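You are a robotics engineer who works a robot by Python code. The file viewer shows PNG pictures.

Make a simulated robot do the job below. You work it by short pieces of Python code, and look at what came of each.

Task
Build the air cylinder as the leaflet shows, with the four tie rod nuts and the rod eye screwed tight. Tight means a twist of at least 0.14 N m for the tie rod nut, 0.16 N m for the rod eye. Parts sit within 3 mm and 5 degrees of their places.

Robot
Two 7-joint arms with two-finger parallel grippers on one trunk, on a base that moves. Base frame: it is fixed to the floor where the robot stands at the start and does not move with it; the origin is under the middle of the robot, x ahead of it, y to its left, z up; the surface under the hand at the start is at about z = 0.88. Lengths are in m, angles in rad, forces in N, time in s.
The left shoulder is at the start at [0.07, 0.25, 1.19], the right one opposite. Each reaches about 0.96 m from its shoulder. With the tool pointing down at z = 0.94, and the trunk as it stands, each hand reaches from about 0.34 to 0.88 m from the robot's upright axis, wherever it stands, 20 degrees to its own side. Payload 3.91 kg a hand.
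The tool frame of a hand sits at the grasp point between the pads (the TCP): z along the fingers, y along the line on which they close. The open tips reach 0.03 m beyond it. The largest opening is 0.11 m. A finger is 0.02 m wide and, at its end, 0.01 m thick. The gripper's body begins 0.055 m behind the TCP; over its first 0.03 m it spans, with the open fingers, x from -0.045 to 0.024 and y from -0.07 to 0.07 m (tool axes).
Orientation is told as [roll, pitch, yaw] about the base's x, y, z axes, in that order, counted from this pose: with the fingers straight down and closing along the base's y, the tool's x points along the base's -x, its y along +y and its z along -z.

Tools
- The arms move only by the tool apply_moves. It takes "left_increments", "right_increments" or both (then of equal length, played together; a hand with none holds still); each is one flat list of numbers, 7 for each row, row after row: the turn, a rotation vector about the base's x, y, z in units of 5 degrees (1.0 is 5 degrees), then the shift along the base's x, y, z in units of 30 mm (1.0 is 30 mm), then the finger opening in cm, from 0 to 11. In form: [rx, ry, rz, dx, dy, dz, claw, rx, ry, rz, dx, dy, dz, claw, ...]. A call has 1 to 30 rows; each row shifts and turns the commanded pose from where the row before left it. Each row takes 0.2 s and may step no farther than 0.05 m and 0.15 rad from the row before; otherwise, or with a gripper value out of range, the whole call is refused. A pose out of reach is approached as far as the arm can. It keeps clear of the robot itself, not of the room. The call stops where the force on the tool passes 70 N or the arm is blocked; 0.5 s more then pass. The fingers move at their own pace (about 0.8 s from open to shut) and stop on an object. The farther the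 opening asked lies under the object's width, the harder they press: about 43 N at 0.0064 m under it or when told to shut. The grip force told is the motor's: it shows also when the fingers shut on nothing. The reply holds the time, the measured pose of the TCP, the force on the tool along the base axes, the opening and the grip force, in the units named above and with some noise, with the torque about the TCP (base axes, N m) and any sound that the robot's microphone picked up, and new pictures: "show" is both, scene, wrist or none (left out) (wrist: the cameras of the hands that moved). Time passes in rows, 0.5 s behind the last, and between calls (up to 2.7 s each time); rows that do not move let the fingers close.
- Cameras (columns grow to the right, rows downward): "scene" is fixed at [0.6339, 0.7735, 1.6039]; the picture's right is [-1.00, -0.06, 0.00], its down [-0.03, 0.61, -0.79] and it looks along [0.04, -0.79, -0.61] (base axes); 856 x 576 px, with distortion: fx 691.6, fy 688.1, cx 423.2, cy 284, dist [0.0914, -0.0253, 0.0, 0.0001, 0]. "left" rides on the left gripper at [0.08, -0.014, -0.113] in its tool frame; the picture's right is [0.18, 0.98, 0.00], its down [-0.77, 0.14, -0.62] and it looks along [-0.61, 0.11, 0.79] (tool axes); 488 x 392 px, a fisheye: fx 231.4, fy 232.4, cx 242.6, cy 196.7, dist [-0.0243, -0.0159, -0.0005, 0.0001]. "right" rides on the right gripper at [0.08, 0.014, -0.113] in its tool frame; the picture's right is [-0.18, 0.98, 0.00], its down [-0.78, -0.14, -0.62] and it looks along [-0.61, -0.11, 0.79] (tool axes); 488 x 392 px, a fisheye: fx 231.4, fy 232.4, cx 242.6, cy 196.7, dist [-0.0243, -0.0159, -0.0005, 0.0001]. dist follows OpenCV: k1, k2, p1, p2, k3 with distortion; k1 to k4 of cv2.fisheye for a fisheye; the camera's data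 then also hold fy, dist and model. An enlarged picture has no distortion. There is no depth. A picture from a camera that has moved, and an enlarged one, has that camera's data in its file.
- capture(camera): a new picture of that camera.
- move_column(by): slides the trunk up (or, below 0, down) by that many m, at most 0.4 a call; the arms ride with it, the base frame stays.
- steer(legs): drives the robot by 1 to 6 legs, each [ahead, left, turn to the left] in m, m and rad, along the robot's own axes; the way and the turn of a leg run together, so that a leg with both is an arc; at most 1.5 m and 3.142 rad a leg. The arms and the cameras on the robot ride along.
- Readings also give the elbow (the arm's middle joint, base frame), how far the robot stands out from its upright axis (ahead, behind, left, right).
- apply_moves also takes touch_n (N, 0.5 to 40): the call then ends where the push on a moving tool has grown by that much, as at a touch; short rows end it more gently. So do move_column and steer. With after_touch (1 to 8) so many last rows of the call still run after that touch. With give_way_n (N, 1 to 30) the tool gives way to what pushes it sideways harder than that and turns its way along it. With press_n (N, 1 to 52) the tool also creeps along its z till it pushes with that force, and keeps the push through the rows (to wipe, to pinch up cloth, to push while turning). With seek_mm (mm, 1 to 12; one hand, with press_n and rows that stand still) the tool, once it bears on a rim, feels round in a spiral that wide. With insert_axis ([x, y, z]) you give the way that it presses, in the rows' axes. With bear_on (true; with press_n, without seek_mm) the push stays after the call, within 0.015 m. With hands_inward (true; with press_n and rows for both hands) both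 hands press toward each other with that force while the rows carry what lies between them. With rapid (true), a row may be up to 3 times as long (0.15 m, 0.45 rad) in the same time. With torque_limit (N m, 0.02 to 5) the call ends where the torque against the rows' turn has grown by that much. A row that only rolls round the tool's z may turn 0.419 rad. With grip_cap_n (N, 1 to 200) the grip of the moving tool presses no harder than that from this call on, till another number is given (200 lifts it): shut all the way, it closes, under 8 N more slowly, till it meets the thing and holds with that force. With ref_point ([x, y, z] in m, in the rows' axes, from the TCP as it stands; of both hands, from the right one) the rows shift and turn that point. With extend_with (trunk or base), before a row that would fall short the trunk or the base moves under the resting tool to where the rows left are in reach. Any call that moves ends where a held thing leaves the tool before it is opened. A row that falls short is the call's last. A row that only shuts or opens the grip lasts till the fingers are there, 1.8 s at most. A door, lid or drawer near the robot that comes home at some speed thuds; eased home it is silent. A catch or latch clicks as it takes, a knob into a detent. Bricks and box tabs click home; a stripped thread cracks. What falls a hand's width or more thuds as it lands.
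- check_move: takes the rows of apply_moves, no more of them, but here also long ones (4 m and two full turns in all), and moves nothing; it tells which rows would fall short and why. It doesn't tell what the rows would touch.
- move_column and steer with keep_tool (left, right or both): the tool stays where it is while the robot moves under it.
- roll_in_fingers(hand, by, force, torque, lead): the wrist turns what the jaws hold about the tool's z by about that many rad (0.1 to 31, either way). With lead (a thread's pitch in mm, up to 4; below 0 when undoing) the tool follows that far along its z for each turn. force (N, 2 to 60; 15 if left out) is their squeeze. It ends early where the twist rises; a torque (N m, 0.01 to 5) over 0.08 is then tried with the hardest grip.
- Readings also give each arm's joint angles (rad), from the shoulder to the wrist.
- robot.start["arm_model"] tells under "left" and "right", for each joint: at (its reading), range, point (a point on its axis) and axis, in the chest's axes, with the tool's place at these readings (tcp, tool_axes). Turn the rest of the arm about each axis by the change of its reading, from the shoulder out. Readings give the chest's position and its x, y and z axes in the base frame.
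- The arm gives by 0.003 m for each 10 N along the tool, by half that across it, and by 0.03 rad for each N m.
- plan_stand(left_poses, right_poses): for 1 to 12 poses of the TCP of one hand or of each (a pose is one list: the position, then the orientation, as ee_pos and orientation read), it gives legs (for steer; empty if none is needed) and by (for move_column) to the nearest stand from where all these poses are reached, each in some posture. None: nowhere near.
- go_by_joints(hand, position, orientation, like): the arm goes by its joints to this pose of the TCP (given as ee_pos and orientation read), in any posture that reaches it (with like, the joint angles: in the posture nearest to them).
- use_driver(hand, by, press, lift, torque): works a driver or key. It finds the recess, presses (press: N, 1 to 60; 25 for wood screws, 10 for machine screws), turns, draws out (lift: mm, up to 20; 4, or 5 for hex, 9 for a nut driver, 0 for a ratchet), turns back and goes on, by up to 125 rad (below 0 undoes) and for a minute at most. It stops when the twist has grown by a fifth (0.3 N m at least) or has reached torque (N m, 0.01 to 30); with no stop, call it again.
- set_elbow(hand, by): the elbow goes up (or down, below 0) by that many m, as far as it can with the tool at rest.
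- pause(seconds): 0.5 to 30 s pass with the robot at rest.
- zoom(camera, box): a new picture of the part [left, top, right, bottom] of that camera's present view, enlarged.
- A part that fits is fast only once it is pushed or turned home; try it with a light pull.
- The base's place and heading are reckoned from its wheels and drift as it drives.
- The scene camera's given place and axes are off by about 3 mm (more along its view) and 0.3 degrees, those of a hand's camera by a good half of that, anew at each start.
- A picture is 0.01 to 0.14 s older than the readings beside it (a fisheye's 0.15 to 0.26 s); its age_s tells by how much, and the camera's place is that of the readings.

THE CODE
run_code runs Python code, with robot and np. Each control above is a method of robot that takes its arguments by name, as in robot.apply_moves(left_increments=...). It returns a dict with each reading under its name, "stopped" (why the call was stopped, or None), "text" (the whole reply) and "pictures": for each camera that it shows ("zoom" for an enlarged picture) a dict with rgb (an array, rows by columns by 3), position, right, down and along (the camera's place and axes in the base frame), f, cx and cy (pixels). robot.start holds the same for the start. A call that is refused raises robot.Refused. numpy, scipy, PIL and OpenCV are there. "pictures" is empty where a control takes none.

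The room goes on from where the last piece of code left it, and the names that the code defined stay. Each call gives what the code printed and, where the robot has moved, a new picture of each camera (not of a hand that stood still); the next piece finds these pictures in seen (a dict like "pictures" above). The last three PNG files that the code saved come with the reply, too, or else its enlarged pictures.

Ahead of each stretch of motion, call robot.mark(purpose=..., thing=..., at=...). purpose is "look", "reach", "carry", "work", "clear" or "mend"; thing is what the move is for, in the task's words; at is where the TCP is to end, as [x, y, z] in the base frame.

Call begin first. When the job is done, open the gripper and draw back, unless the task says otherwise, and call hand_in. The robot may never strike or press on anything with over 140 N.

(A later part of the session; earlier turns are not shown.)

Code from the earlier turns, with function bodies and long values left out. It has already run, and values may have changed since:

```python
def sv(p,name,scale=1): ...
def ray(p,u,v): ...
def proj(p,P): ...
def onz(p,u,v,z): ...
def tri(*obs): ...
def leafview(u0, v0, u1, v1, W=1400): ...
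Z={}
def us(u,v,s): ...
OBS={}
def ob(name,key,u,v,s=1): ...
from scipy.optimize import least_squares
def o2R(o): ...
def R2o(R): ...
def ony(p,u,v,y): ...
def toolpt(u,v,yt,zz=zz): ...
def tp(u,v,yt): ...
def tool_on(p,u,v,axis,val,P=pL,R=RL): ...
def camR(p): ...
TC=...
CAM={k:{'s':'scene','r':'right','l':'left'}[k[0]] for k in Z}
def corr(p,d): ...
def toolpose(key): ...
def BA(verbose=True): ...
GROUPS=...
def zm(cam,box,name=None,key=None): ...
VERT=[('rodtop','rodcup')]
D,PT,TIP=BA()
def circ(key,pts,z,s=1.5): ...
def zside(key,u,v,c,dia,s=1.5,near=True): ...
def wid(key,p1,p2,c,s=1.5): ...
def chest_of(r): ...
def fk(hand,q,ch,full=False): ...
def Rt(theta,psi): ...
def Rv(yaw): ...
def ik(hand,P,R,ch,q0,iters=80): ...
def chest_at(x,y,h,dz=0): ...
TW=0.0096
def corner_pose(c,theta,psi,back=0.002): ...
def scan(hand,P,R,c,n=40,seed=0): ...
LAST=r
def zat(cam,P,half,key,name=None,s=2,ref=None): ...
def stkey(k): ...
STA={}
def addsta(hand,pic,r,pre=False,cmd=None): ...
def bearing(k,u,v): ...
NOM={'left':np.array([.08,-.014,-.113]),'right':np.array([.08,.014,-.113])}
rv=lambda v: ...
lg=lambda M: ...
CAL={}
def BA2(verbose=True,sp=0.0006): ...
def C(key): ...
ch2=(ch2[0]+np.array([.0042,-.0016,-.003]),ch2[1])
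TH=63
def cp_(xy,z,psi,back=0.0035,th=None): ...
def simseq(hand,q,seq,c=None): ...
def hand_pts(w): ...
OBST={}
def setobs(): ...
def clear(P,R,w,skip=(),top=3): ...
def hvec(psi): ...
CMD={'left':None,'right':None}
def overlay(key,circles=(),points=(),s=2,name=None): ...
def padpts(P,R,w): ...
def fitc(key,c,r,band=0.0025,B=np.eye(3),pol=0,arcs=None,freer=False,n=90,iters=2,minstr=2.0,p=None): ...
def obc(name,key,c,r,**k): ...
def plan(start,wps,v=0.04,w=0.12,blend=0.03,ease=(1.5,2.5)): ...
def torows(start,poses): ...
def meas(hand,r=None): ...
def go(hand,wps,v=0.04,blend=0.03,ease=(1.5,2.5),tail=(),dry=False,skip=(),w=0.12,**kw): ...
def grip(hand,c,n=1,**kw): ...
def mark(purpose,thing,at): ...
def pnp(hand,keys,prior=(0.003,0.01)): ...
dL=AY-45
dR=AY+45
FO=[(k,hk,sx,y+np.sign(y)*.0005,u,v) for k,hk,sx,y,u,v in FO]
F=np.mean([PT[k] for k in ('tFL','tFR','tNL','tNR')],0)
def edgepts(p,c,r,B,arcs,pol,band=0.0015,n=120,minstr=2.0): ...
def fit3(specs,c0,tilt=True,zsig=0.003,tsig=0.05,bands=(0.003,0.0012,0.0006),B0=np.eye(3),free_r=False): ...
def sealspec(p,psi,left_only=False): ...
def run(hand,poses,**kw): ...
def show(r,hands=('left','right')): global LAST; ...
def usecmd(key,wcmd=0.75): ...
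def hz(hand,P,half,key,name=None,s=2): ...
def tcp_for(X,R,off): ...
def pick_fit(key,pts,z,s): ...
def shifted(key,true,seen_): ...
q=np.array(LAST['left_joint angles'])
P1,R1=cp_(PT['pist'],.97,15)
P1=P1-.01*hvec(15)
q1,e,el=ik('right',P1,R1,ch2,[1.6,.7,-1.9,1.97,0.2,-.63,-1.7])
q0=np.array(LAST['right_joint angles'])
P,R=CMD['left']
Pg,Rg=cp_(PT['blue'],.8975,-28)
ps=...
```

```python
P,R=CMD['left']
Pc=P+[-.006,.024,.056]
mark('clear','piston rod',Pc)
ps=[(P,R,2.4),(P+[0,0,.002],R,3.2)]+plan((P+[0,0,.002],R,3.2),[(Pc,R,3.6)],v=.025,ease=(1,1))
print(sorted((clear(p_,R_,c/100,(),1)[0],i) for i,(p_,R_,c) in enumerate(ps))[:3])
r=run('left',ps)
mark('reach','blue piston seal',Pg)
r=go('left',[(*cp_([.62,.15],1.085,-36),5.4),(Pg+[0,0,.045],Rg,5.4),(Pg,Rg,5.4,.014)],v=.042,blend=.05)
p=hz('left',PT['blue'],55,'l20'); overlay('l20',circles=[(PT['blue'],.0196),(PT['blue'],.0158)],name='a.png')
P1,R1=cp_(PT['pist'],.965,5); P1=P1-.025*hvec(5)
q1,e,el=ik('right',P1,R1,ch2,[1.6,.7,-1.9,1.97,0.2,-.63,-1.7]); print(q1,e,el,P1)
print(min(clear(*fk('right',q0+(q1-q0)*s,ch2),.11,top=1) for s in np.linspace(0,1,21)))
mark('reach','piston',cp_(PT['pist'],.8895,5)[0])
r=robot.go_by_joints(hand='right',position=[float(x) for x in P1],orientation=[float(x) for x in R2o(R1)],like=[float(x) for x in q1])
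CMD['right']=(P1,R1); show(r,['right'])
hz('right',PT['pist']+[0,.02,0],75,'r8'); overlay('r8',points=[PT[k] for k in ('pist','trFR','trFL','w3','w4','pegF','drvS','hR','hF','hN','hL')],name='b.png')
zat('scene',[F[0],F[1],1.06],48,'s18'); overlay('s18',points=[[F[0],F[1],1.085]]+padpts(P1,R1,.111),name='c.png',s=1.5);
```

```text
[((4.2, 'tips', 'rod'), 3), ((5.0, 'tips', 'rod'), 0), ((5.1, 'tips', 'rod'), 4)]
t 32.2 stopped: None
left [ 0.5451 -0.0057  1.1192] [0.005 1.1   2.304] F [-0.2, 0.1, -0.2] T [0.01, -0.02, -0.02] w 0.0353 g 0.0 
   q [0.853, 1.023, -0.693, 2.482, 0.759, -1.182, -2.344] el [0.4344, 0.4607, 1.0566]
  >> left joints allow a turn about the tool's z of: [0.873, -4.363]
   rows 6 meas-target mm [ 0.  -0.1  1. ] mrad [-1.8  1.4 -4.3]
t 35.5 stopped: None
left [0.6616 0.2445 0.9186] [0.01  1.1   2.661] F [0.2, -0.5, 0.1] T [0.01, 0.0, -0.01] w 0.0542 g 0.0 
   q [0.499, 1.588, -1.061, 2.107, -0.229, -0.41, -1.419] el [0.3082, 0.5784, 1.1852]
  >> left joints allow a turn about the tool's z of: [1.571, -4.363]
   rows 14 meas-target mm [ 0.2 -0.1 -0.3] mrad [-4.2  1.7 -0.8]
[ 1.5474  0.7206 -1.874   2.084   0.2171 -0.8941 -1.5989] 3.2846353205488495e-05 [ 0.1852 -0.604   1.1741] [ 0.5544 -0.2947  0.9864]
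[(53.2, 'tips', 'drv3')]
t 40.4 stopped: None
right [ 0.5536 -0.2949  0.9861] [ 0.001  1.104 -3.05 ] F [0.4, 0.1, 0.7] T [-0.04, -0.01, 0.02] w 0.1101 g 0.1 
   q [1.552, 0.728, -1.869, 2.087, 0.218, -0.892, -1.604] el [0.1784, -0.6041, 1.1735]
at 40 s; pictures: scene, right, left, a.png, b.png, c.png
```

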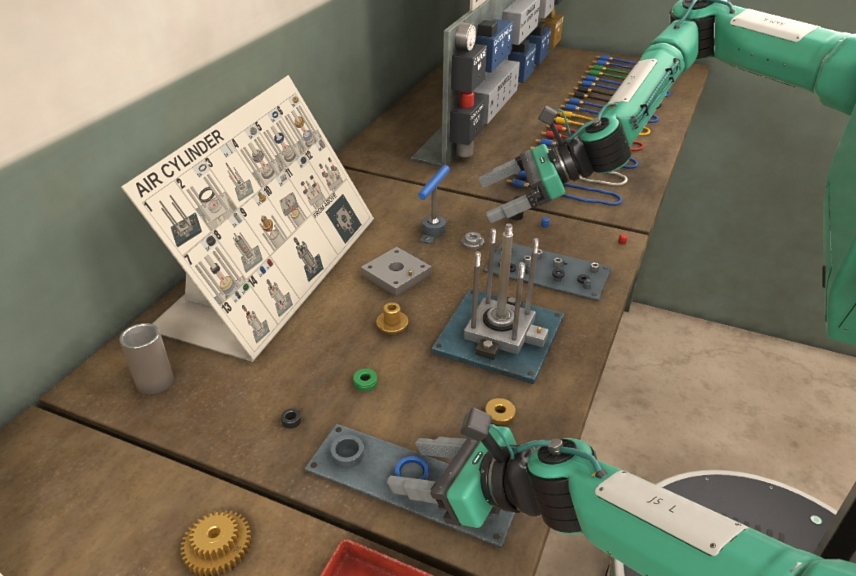

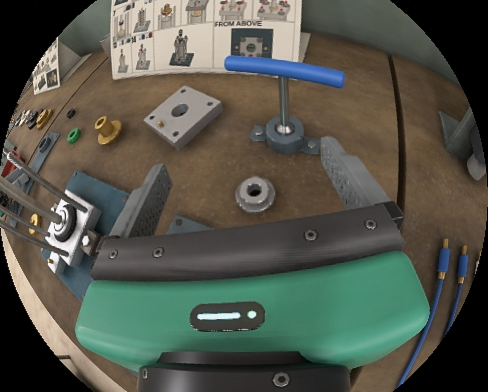

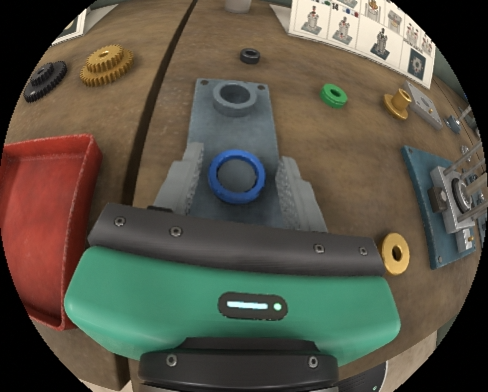

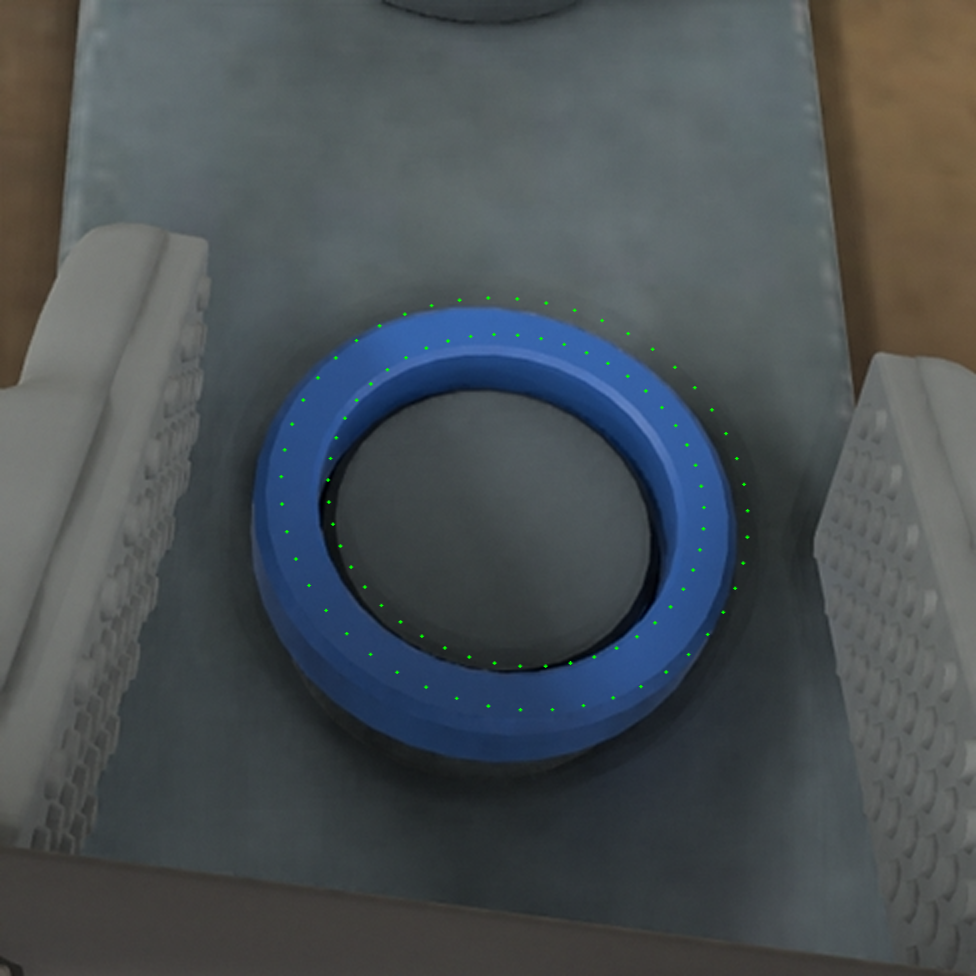

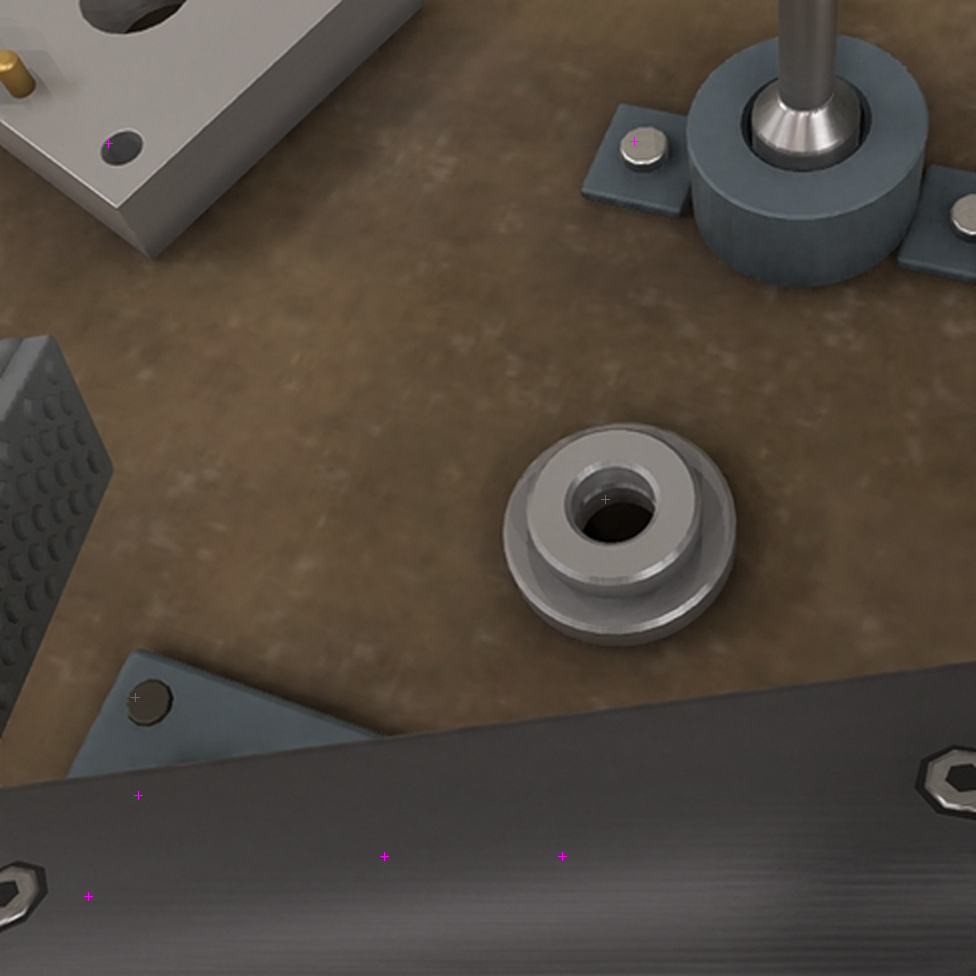

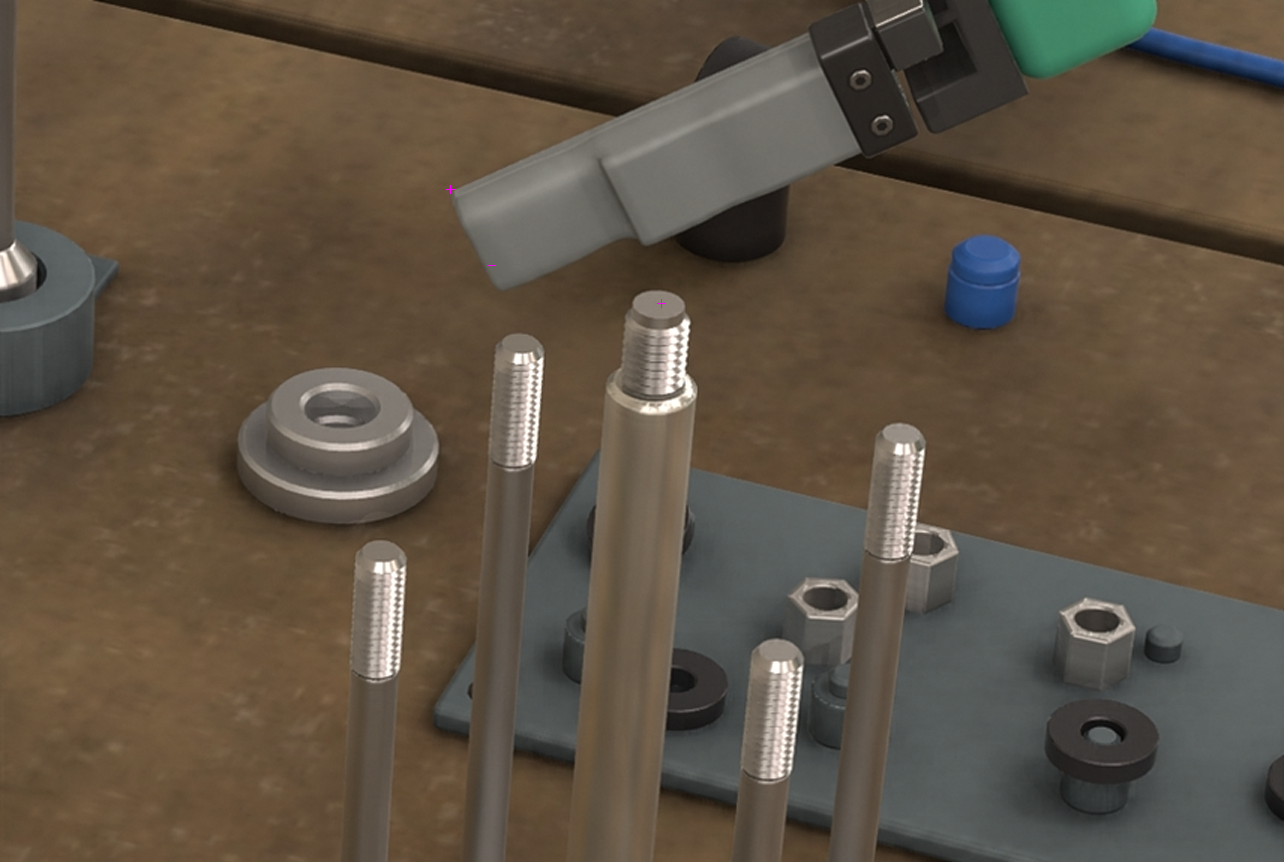

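```python
for k,S in STA.items(): print(S['hand'],S['R'].T@(S['cp']-S['p'])*1e3,np.round(lg(S['R'].T@S['cR']@TC[S['hand']][1].T)*1e3,1), '' if S['cmd'] is None else S['cmd'][1].T@(S['cp']-S['cmd'][0])*1e3)
zm('right',[60,85,230,160],None,'r9'); overlay('r9',points=[PT[k] for k in ('hR','hF','hN','hL','hpin','bush','green')],name='a.png')
zm('right',[30,165,130,280],None,'r10'); overlay('r10',points=[PT[k] for k in ('pFR','pFL','pNR','pNL','hexR','pin')],name='b.png')
zat('scene',P1+[.02,0,0],48,'s19'); overlay('s19',points=padpts(P1,R1,.111),name='c.png',s=1.5);
```

```text
left [  78.8978  -15.6921 -113.3055] [0. 0. 0.] 
right [  79.3981   14.3793 -112.4207] [0. 0. 0.] 
left [  78.7768  -14.209  -110.9285] [ 1.7 -0.2  6.1] 
right [  79.8253   15.345  -113.061 ] [-1.  -0.6 -2.5] 
left [  79.673   -14.697  -112.2946] [ 0.7 -0.2  4. ] [  79.8506  -14.2376 -112.3494]
left [  76.87    -14.3278 -111.9222] [ 2.5 -0.7  4.3] [  77.4197  -13.6265 -112.0542]
left [  78.4406  -14.6558 -112.7623] [1.4 3.  5.3] [  78.3143  -15.5074 -112.0606]
left [  79.7467  -14.867  -113.1278] [3.3 0.8 3.2] [  79.5393  -15.2906 -112.52  ]
left [  77.9864  -15.4228 -113.6936] [-0.8  0.3  4.3] [  78.054   -15.1344 -111.9107]
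left [  79.3398  -14.9009 -113.201 ] [ 2.  -1.9  2.9] [  79.1521  -15.0727 -111.7379]
left [  80.6219  -13.2305 -112.4607] [-1.4  0.7  6.4] [  80.3255  -13.8863 -112.0783]
right [  79.5059   12.7182 -112.8694] [-0.1 -2.5 -2.1] [  78.3363   12.9684 -113.7796]
at 40 s; pictures: a.png, b.png, c.png
```

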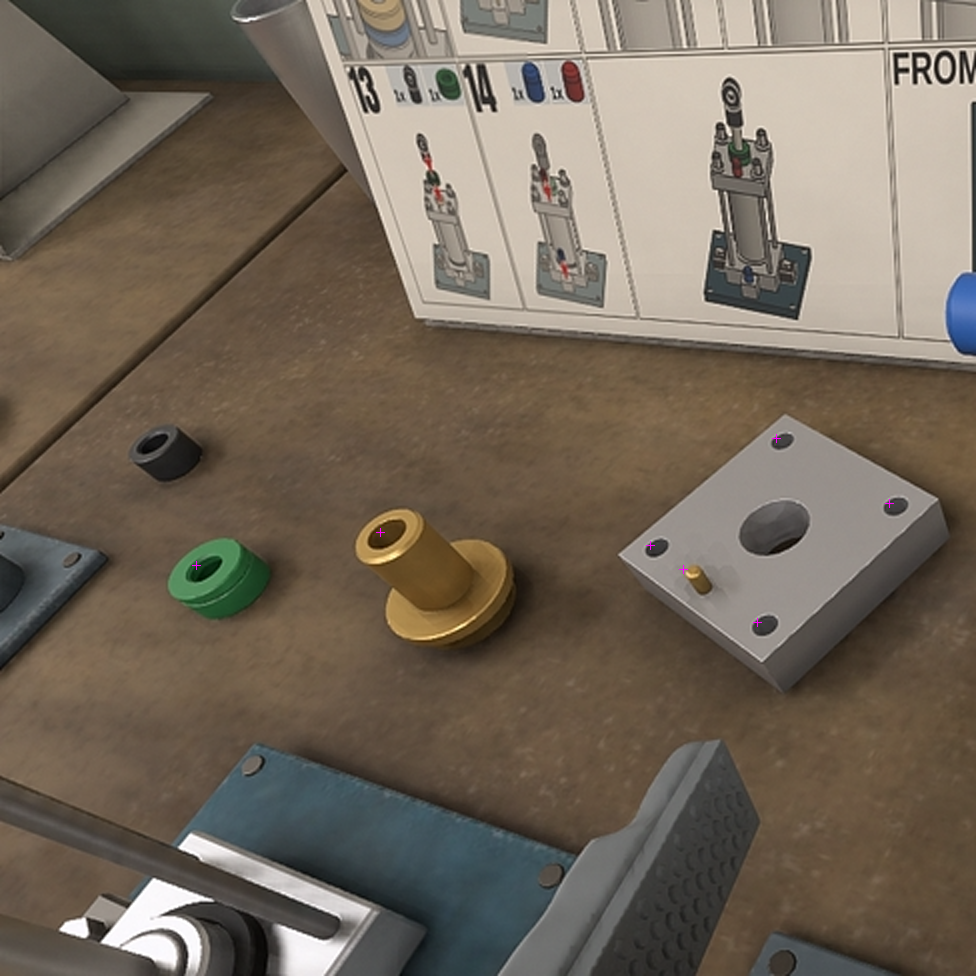

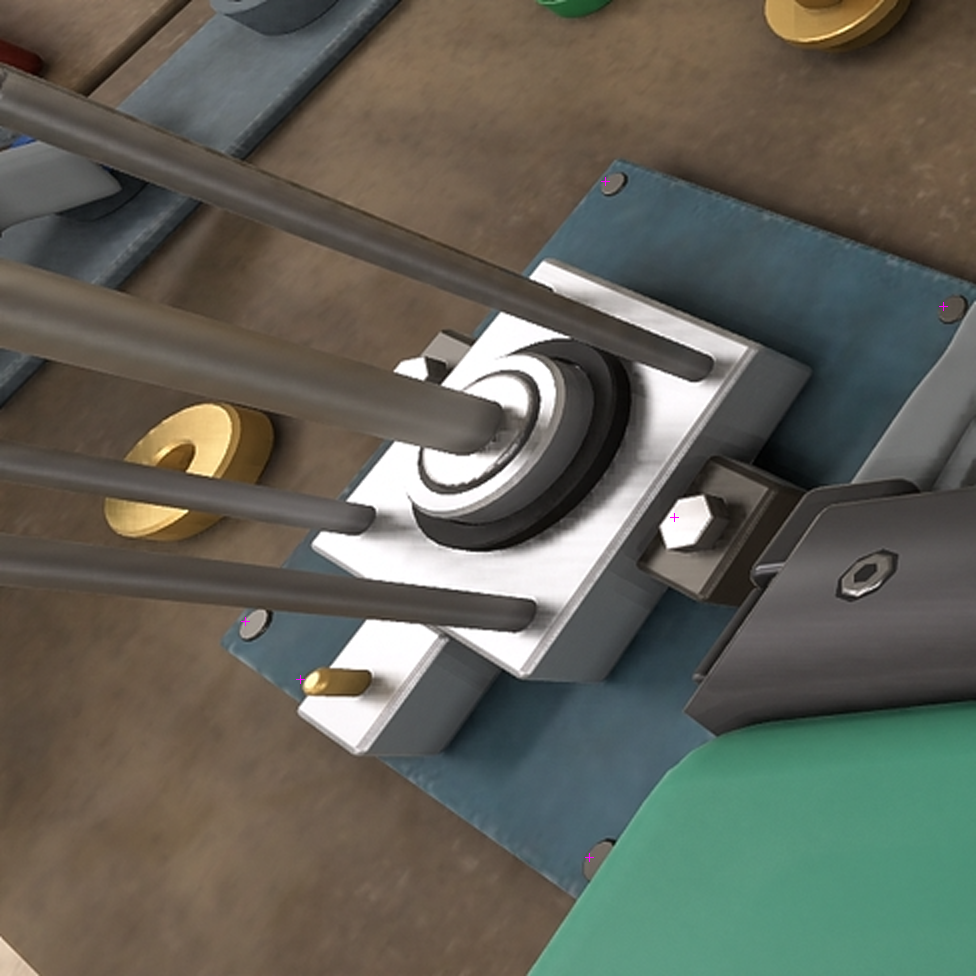

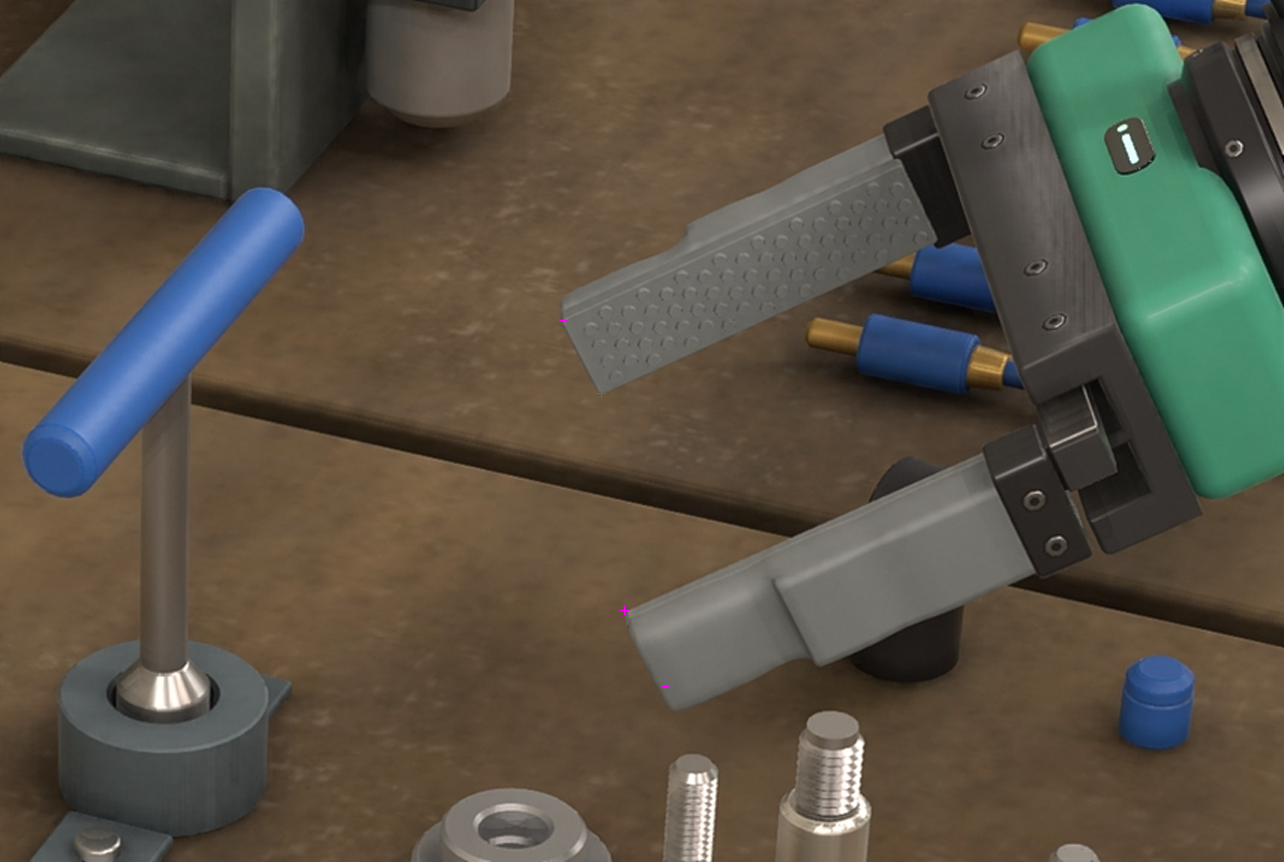

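```python
for n,q in dict(pist=(611,502),trFL=(150,702),drvS=(645,145),hR=(121,148)).items(): ob(n,'r8',*q,2)
for n,q in dict(hL=(782,440),hF=(896,506),hN=(656.5,547),hR=(765,625),hpin=(692,571),bush=(388,535),green=(203,568),bump=(153,442)).items(): ob(n,'r9',*q,2)
for n,q in dict(pFL=(613,184),pFR=(952,309),pNL=(254,624),hexR=(686,523),pin=(311,683)).items(): ob(n,'r10',*q,2)
FO+=[('s19','r8',1,.0555)+us(562,320,1.5),('s19','r8',-1,.0555)+us(603,394,1.5),('s19','r8',1,-.0555)+us(626,614,1.5)]
ob('blue','l20',496,510,2)
def BA3(verbose=True,sp=0.0007):
    names=[n for n,o in OBS.items() if len({stkey(k) for k,_,_ in o})>1]
    I={n:i for i,n in enumerate(names)}
    X0=[PT[n] if n in PT else tri(*[(C(k),u,v) for k,u,v in OBS[n]])[0] for n in names]
    used={stkey(k) for n in names for k,_,_ in OBS[n]}|{stkey(f[1]) for f in FO}
    sk=[s for s in STA if s in used]; SI={s:i+1 for i,s in enumerate(sk)}
    ci=lambda k: 0 if CAM[k]=='scene' else SI[stkey(k)]
    oi=np.array([(I[n],ci(k)) for n in names for k,u,v in OBS[n]]); ob_=np.array([bearing(k,u,v) for n in names for k,u,v in OBS[n]])
    fb=np.array([bearing(k,u,v) for k,hk,sx,y,u,v in FO]); fi=np.array([(ci(k),ci(hk)-1) for k,hk,*_ in FO]); fs=np.array([f[2:4] for f in FO])
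    n0=35; ns=len(sk); x0=np.r_[np.zeros(n0-2),.029,.0096,np.zeros(6*ns),np.ravel(X0)]; sR=camR(Z['S'])
    SS=[STA[s] for s in sk]; hi=np.array([S['hand']=='right' for S in SS]).astype(int); pre=np.array([S['pre'] for S in SS]); hc=np.array([S['cmd'] is not None for S in SS])
    Sp,SR,Scp,ScR=[np.array([S[k] for S in SS]) for k in ('p','R','cp','cR')]
    Cp=np.array([S['cmd'][0] if S['cmd'] is not None else S['p'] for S in SS]);CR=np.array([S['cmd'][1] if S['cmd'] is not None else S['R'] for S in SS])
    mv=lambda M,v:np.einsum('nij,nj->ni',M,v); tr=lambda M:M.transpose(0,2,1)
    def unpack(x):
        t=np.array([NOM['left']+x[6:9],NOM['right']+x[12:15]]);Rc=np.array([TC['left'][1]@rv(x[9:12]),TC['right'][1]@rv(x[15:18])]); dd=x[18:30].reshape(2,6)
        A=np.where(pre[:,None,None],rv([0,0,x[32]]),np.eye(3)); b=pre[:,None]*np.array([x[30],x[31],0]); d=x[n0:n0+6*ns].reshape(-1,6)
        p=mv(A,Sp)+b+d[:,:3]; R=rv(d[:,3:].copy())@A@SR; cp=p+mv(R,t[hi]); cR=R@Rc[hi]
        r=np.r_[(d/np.array([sp]*3+[.0018]*3)).ravel(),((mv(A,Scp+mv(ScR,dd[hi,:3]))+b-cp)/sp).ravel(),(lg(A@ScR@rv(dd[hi,3:].copy())@tr(cR))/.0018).ravel(),((p-Cp)[hc]/.0007).ravel(),(lg(R@tr(CR))[hc]/.004).ravel()]
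        return t,Rc,dd,p,R,np.r_[[np.array(Z['S']['position'])+sR@x[:3]],cp],np.r_[[sR@rv(x[3:6])],cR],r
    def res(x):
        t,Rc,dd,p,R,cp,cR,r=unpack(x); X=x[n0+6*ns:].reshape(-1,3)
        d=mv(cR[oi[:,1]],ob_); v=X[oi[:,0]]-cp[oi[:,1]]; e=v-d*(v*d).sum(1)[:,None]
        d=mv(cR[fi[:,0]],fb); v=p[fi[:,1]]+mv(R[fi[:,1]],np.c_[fs[:,0]*x[34],fs[:,1],np.full(len(fs),x[33])])-cp[fi[:,0]]; e2=v-d*(v*d).sum(1)[:,None]
        g=[]
        for grp in GROUPS:
            zs=X[[I[n] for n in grp if n in I],2]; g+=list((zs-zs.mean())/0.00015)
        for a,b in VERT: g+=list((X[I[a],:2]-X[I[b],:2])/0.0002)
        return np.r_[(e/.00025).ravel(),r,(e2/.0002).ravel(),x[:6]/np.array([.004,.004,.008,.005,.005,.005]),x[6:18]/np.array(([.002]*3+[.006]*3)*2),x[18:30]/np.array([.002,.002,.003,.004,.004,.004]*2),x[30:33]/np.array([.004,.004,.01]),g]
    s=least_squares(res,x0,loss='soft_l1',f_scale=1.5,x_scale=0.001,max_nfev=30); x=s.x
    t,Rc,dd,p,R,cp,cR,_=unpack(x)
    D.update(scene=x[:6],left=dd[0],right=dd[1]);PT.update(zip(names,x[n0+6*ns:].reshape(-1,3)));CAL.update(T=dict(left=(t[0],Rc[0]),right=(t[1],Rc[1])),tip=x[33:35])
    for i,k in enumerate(sk): STA[k]['fit']=(cp[i+1],cR[i+1]);STA[k]['tool']=(p[i],R[i])
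    if verbose:
        print('scene',x[:3]*1e3,np.degrees(x[3:6]),'tip',x[33:35],'T',t*1e3,'rms',np.sqrt(np.mean(s.fun**2)))
        for i,S in enumerate(SS):
            if hc[i]: print(S['hand'],S['p'],'tool-cmd',np.round((p[i]-Cp[i])*1e3,2),np.round(lg(R[i]@CR[i].T)*1e3,1))
        e=np.linalg.norm(s.fun[:3*len(oi)].reshape(-1,3),axis=1)*.25; allo=[(n,k) for n in names for k,u,v in OBS[n]]
        print('worst',[(allo[i],round(float(e[i]),2)) for i in np.argsort(-e)[:5]],'median',np.median(e))
BA3()
F=np.mean([PT[k] for k in ('tFL','tFR','tNL','tNR')],0); print(F,PT['boss'],PT['pist'],PT['blue'],PT['gold'],PT['trFL'])
TZ=float(CAL['tip'][0])
def usecmd(key):
    hand=CAM[key]; k=stkey(key)
    if k not in STA: addsta(hand,Z[key],LAST,cmd=CMD[hand])
    S=STA[k]; t,Rc=CAL['T'][hand]; q=corr(Z[key],D[hand]); R2=camR(q)@Rc.T; R1_=S['R']; Rm=S['cmd'][1]
    R=rv(.4*lg(R1_@Rm.T)+.4*lg(R2@Rm.T))@Rm; P=.4*S['cmd'][0]+.3*S['p']+.3*(q['position']-R@t)
    S['fit']=(P+R@t,R@Rc); S['tool']=(P,R); return C(key)
```

```text
scene [-3.6827 -1.6102 11.1065] [-0.1223  0.3547  0.3882] tip [0.0301 0.0096] T [[  80.2038  -13.5126 -113.4306]
 [  76.8134   13.4613 -108.7429]] rms 0.7169960965866398
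left [0.5691 0.2809 1.0068] tool-cmd [-0.42 -0.24 -0.1 ] [ 0.1  0.8 -0.3]
left [0.5783 0.276  0.9176] tool-cmd [-0.49 -1.17 -0.72] [-6.3  0.9 -2.6]
left [ 0.5526 -0.0217  1.077 ] tool-cmd [0.62 0.33 0.07] [-0.8  0.2  0.6]
left [0.6616 0.2445 0.9186] tool-cmd [ 0.24 -1.1   0.51] [-3.5  1.3 -2.1]
right [ 0.5536 -0.2949  0.9861] tool-cmd [-0.29  1.5  -0.02] [-0.5 -3.6  1.9]
worst [(('gold', 'l12'), 1.08), (('hexR', 'l14'), 0.95), (('pegN', 'l14'), 0.88), (('blue', 'l2'), 0.8), (('hexL', 'l12'), 0.79)] median 0.1951984405396641
[ 0.5588 -0.0381  1.0488] [ 0.5589 -0.0377  0.9238] [ 0.597  -0.2904  0.8957] [0.6774 0.2366 0.9034] [0.5647 0.1211 0.8899] [ 0.5687 -0.2069  0.8858]
at 40 s; pictures: none, as the robot has not moved
```

```python
ZT=.8808
Pg,Rg=cp_(PT['pist'],.890,5,back=.003)
r=go('right',[(Pg+[0,0,.03],Rg,4.2),(Pg,Rg,4.2,.012)],v=.02)
p=hz('right',PT['pist'],50,'r11'); overlay('r11',circles=[(PT['pist'],.0138),(PT['pist']-[0,0,.0075],.0195)],points=padpts(*CMD['right'],.043),name='a.png')
zat('scene',PT['pist'],48,'s20'); overlay('s20',circles=[(PT['pist'],.0138),(PT['pist']-[0,0,.0075],.0195)],points=padpts(*CMD['right'],.043),name='b.png',s=1.5);
```

```text
t 42.4 stopped: None
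right [ 0.5771 -0.2913  0.9123] [ 0.008  1.098 -3.046] F [-0.4, -0.5, 0.7] T [-0.02, 0.0, -0.02] w 0.0423 g 0.0 
   q [1.401, 0.66, -1.874, 1.941, 0.065, -0.838, -1.553] el [0.1969, -0.588, 1.1267]
  >> right joints allow a turn about the tool's z of: [4.887, -2.269]
   rows 7 meas-target mm [-0.5  0.8  0.1] mrad [-3.8  1.2  1.2]
at 42 s; pictures: scene, right, a.png, b.png
```

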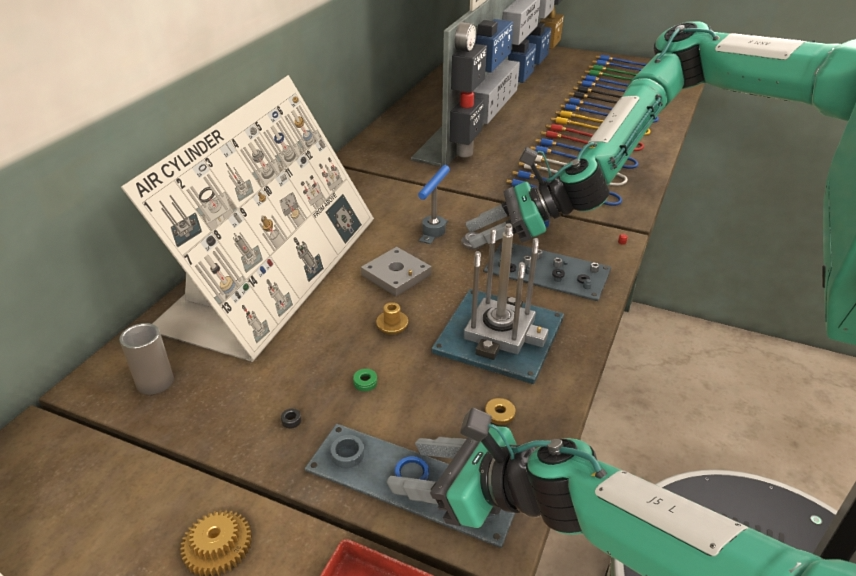

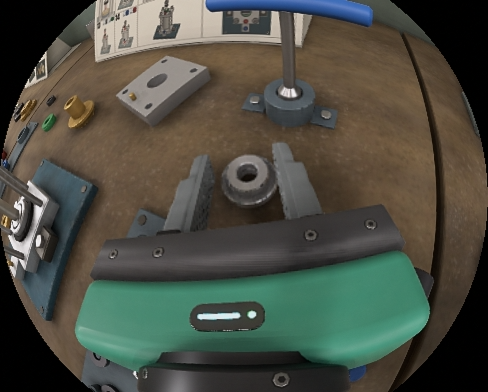

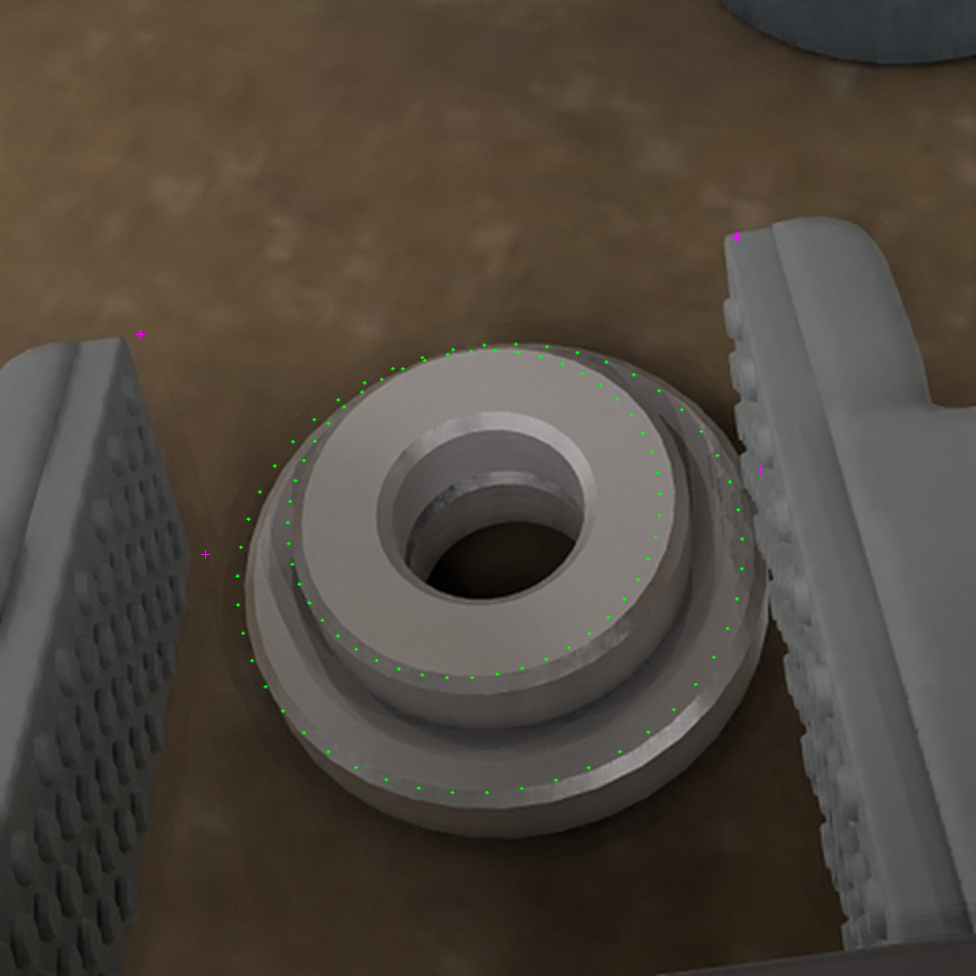

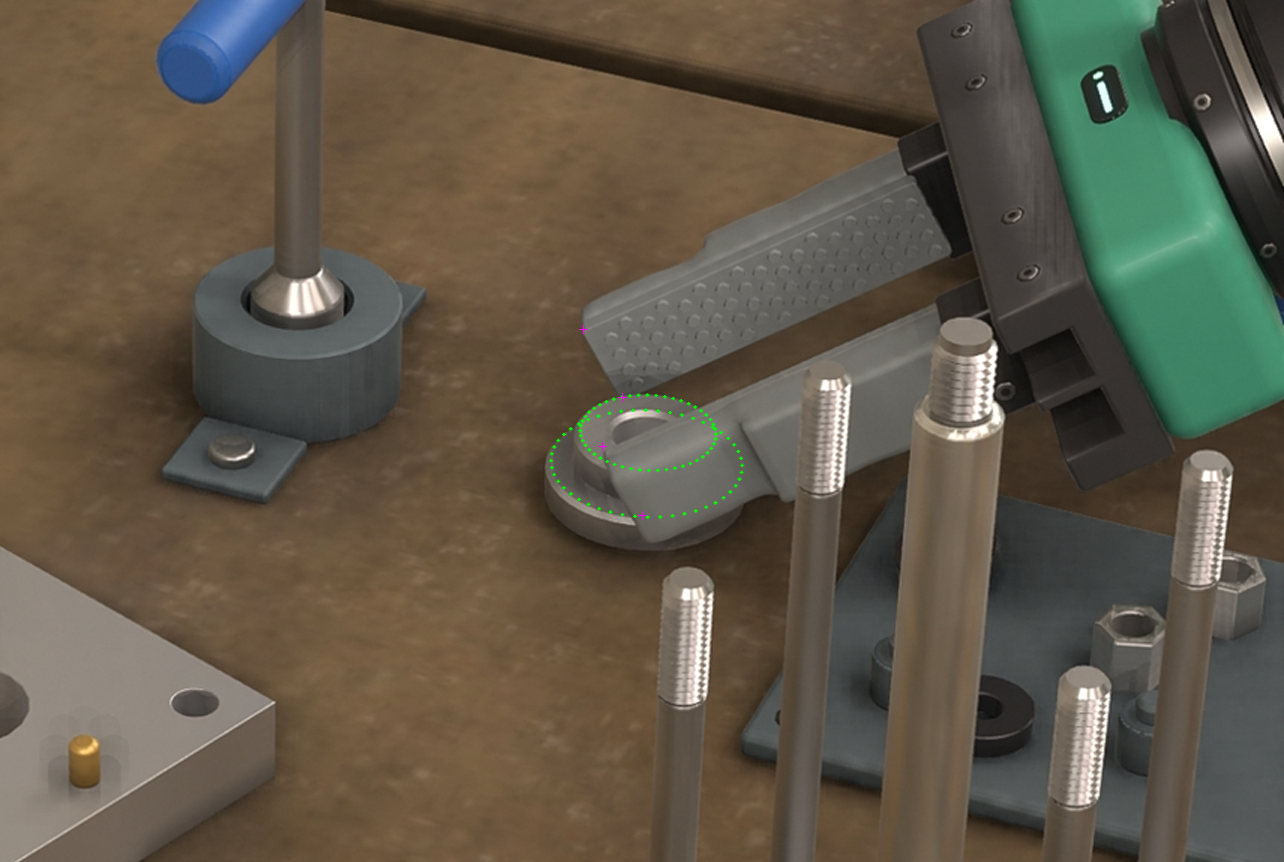

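```python
a,b=C('r11'),C('s20')
c2=tri((a,*us(726,238,2)),(b,*us(583,328,1.5)));c1=tri((a,*us(123,337,2)),(b,*us(606,451,1.5)))
cc_,rr,e,n=fitc('r11',PT['pist'],.0138,pol=-1,arcs=[(60,300)]); print(cc_,rr*2e3,e,n)
cs_,rr,e,n=fitc('s2',PT['pist'],.0138,pol=0); print(cs_,rr*2e3,e,n)
pg=tri((a,*proj(a,cc_)[0]),(C('s2'),*us(300,146,1.5))); print(c1,c2,pg)
low=(c1[0]+c2[0])/2-Rg[:,0]*2*TW; d=pg[0]-low; print('corner',low,'pist rel: fwd',d@hvec(5)*1e3,'left',d@hvec(95)*1e3,'up',d[2]*1e3)
print('flange top',zside('r11',520,727,cc_,29.3,2), 'bottom',zside('r11',510,838,cc_,41,2))
```

```text
[ 0.5971 -0.2914  0.8957] 27.554953378881045 5.075388956519499e-16 60
[ 0.5971 -0.2905  0.8957] 27.80898650633788 0.050000000000000294 89
(array([ 0.6064, -0.2666,  0.907 ]), [np.float64(0.36), np.float64(0.36)]) (array([ 0.6104, -0.3101,  0.9075]), [np.float64(0.22), np.float64(0.22)]) (array([ 0.5973, -0.2913,  0.8951]), [np.float64(0.21), np.float64(0.21)])
corner [ 0.5997 -0.2891  0.8902] pist rel: fwd -2.5906563481368 left -1.9425186925756595 up 4.901699660198933
flange top 0.8883 bottom 0.8813
at 42 s; pictures: none, as the robot has not moved
```

```python
P,R=CMD['right']; P=P-.0019*hvec(95)+[0,0,-.0018]
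r=run('right',[(P,R,3.8),(P,R,3.8),(P,R,0)],grip_cap_n=25)
p=hz('right',PT['pist'],50,'r12')
def pistspec(p,psi): return [(p,0,.0138,[(psi+50,psi+310)],-1),(p,0,.0083,[(psi+100,psi+260)],1)]
c,B=fit3(pistspec(p,5),PT['pist'],tilt=False,zsig=1e-5,free_r=True,bands=(.0015,.0006))
overlay('r12',circles=[(c,.0138),(c,.0083)],name='a.png')
Pt,Rt_=STA[stkey('r12')]['tool']; print('in tool',Rt_.T@(c-Pt)*1e3)
```

```text
t 43.5 stopped: None
right [ 0.5776 -0.2937  0.9105] [ 0.01   1.099 -3.044] F [0.1, -0.5, 0.3] T [0.0, -0.02, 0.01] w 0.0288 g 24.4 
   q [1.398, 0.66, -1.874, 1.936, 0.058, -0.833, -1.552] el [0.1995, -0.5918, 1.1223]
  >> right joints allow a turn about the tool's z of: [4.887, -2.269]
   rows 3 meas-target mm [-0.2  0.3  0.1] mrad [-4.6  0.1  1.4]
fit3 centre [ 0.5977 -0.2915  0.8957] shift [ 0.64 -1.09  0.  ] axis lean deg [-0. -0.] dr 0.19 med res 0.228 n [78, 37]
in tool [-4.1024 -0.7713 24.0923]
at 44 s; pictures: scene, right, a.png
```

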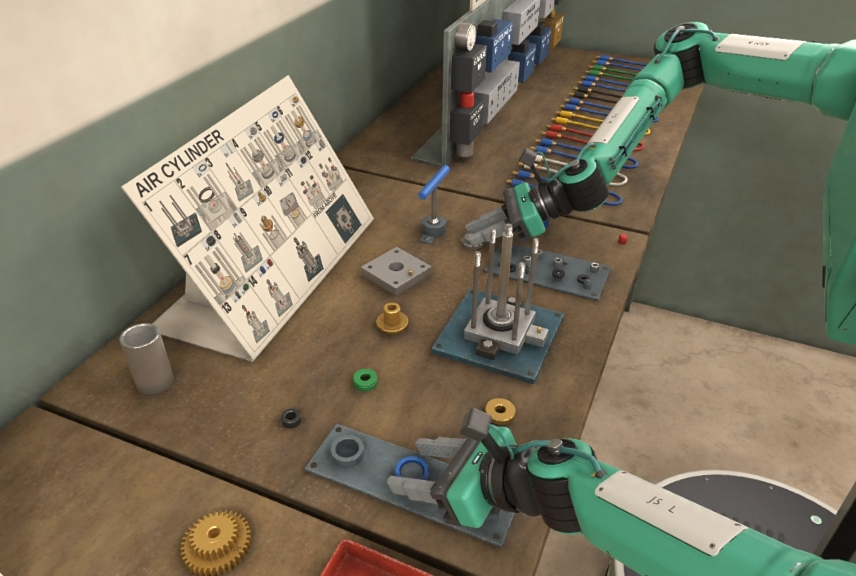

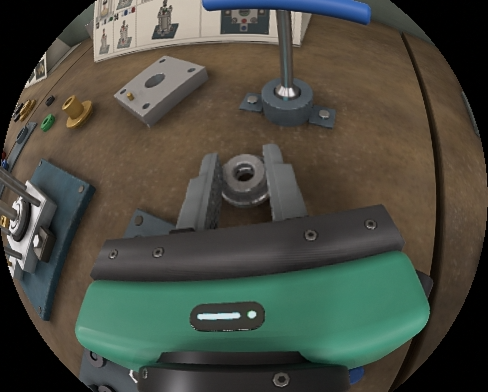

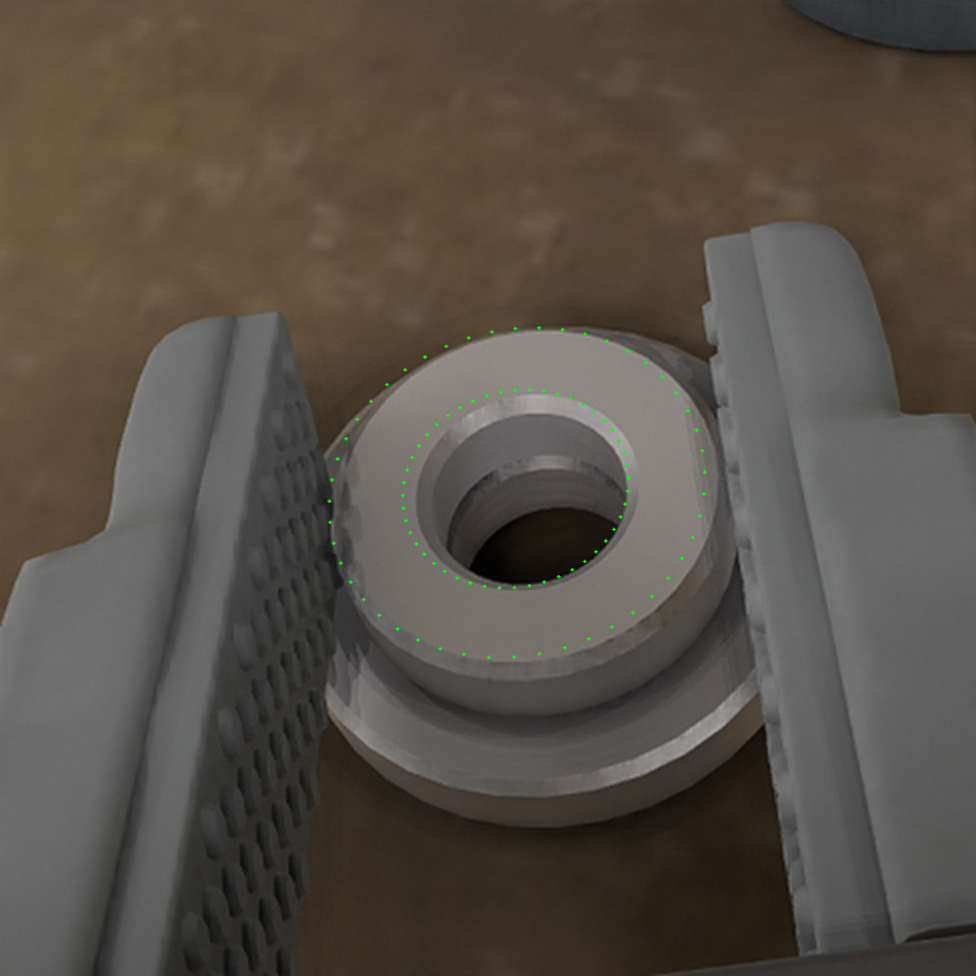

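```python
c=onz(p,*us(527,490.5,2),.8955); OFF=Rt_.T@(c-Pt); print(OFF*1e3); OFF[1]=0
RT=np.array([F[0],F[1],1.0835]); X=onz(C('s18'),*us(658.5,303,1.5),1.0835); print('rod top by scene',X-RT)
P,R=CMD['right']; R2=Rt(TH,dR)
mark('carry','piston',tcp_for([F[0],F[1],.9385],R2,OFF))
top=RT+[0,0,.015+.005]
wps=[(P+[0,0,.05],R,0,.022),(tcp_for([.578,-.19,1.10],Rt(TH,14),OFF),Rt(TH,14),0),(tcp_for(top+[0,0,.022],R2,OFF),R2,0),(tcp_for(top,R2,OFF),R2,0,.012)]
ps=go('right',wps,dry=.029,skip=('pist',),blend=.035); print([np.round(p_+R_@OFF,3).tolist() for p_,R_,c in ps[-7:]])
r=go('right',wps,blend=.035)
p=hz('right',top,50,'r13'); overlay('r13',circles=[(top,.0083),(RT,.004),(RT-[0,0,.017],.007),(RT-[0,0,.06],.007)],name='a.png')
zat('scene',RT,48,'s21'); overlay('s21',circles=[(top-[0,0,.015],.0205),(RT,.004)],name='b.png',s=1.5);
```

```text
[-4.471   0.0972 23.8498]
rod top by scene [ 0.0004 -0.0007  0.    ]
rows 14 closest [((12.6, 'tips', 'rod'), 13), ((13.9, 'tips', 'table'), 0), ((14.6, 'tips', 'rod'), 12), ((21.2, 'tips', 'rod'), 11)]
every row is in reach
[[0.575, -0.166, 1.103], [0.57, -0.126, 1.111], [0.565, -0.087, 1.117], [0.56, -0.051, 1.122], [0.559, -0.038, 1.113], [0.559, -0.038, 1.106], [0.559, -0.038, 1.104]]
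t 46.7 stopped: None
right [ 0.5419 -0.0452  1.1186] [-0.004  1.101 -2.734] F [-0.7, -0.5, 0.1] T [0.02, 0.02, -0.01] w 0.0288 g 24.4 
   q [1.799, 0.255, -1.724, 2.063, 0.592, -0.983, -1.656] el [0.3082, -0.47, 1.2714]
  >> right joints allow a turn about the tool's z of: [3.84, -2.793]
   rows 14 meas-target mm [0.8 0.6 0.3] mrad [ 2.2 -0.6 -0. ]
at 47 s; pictures: scene, right, a.png, b.png
```

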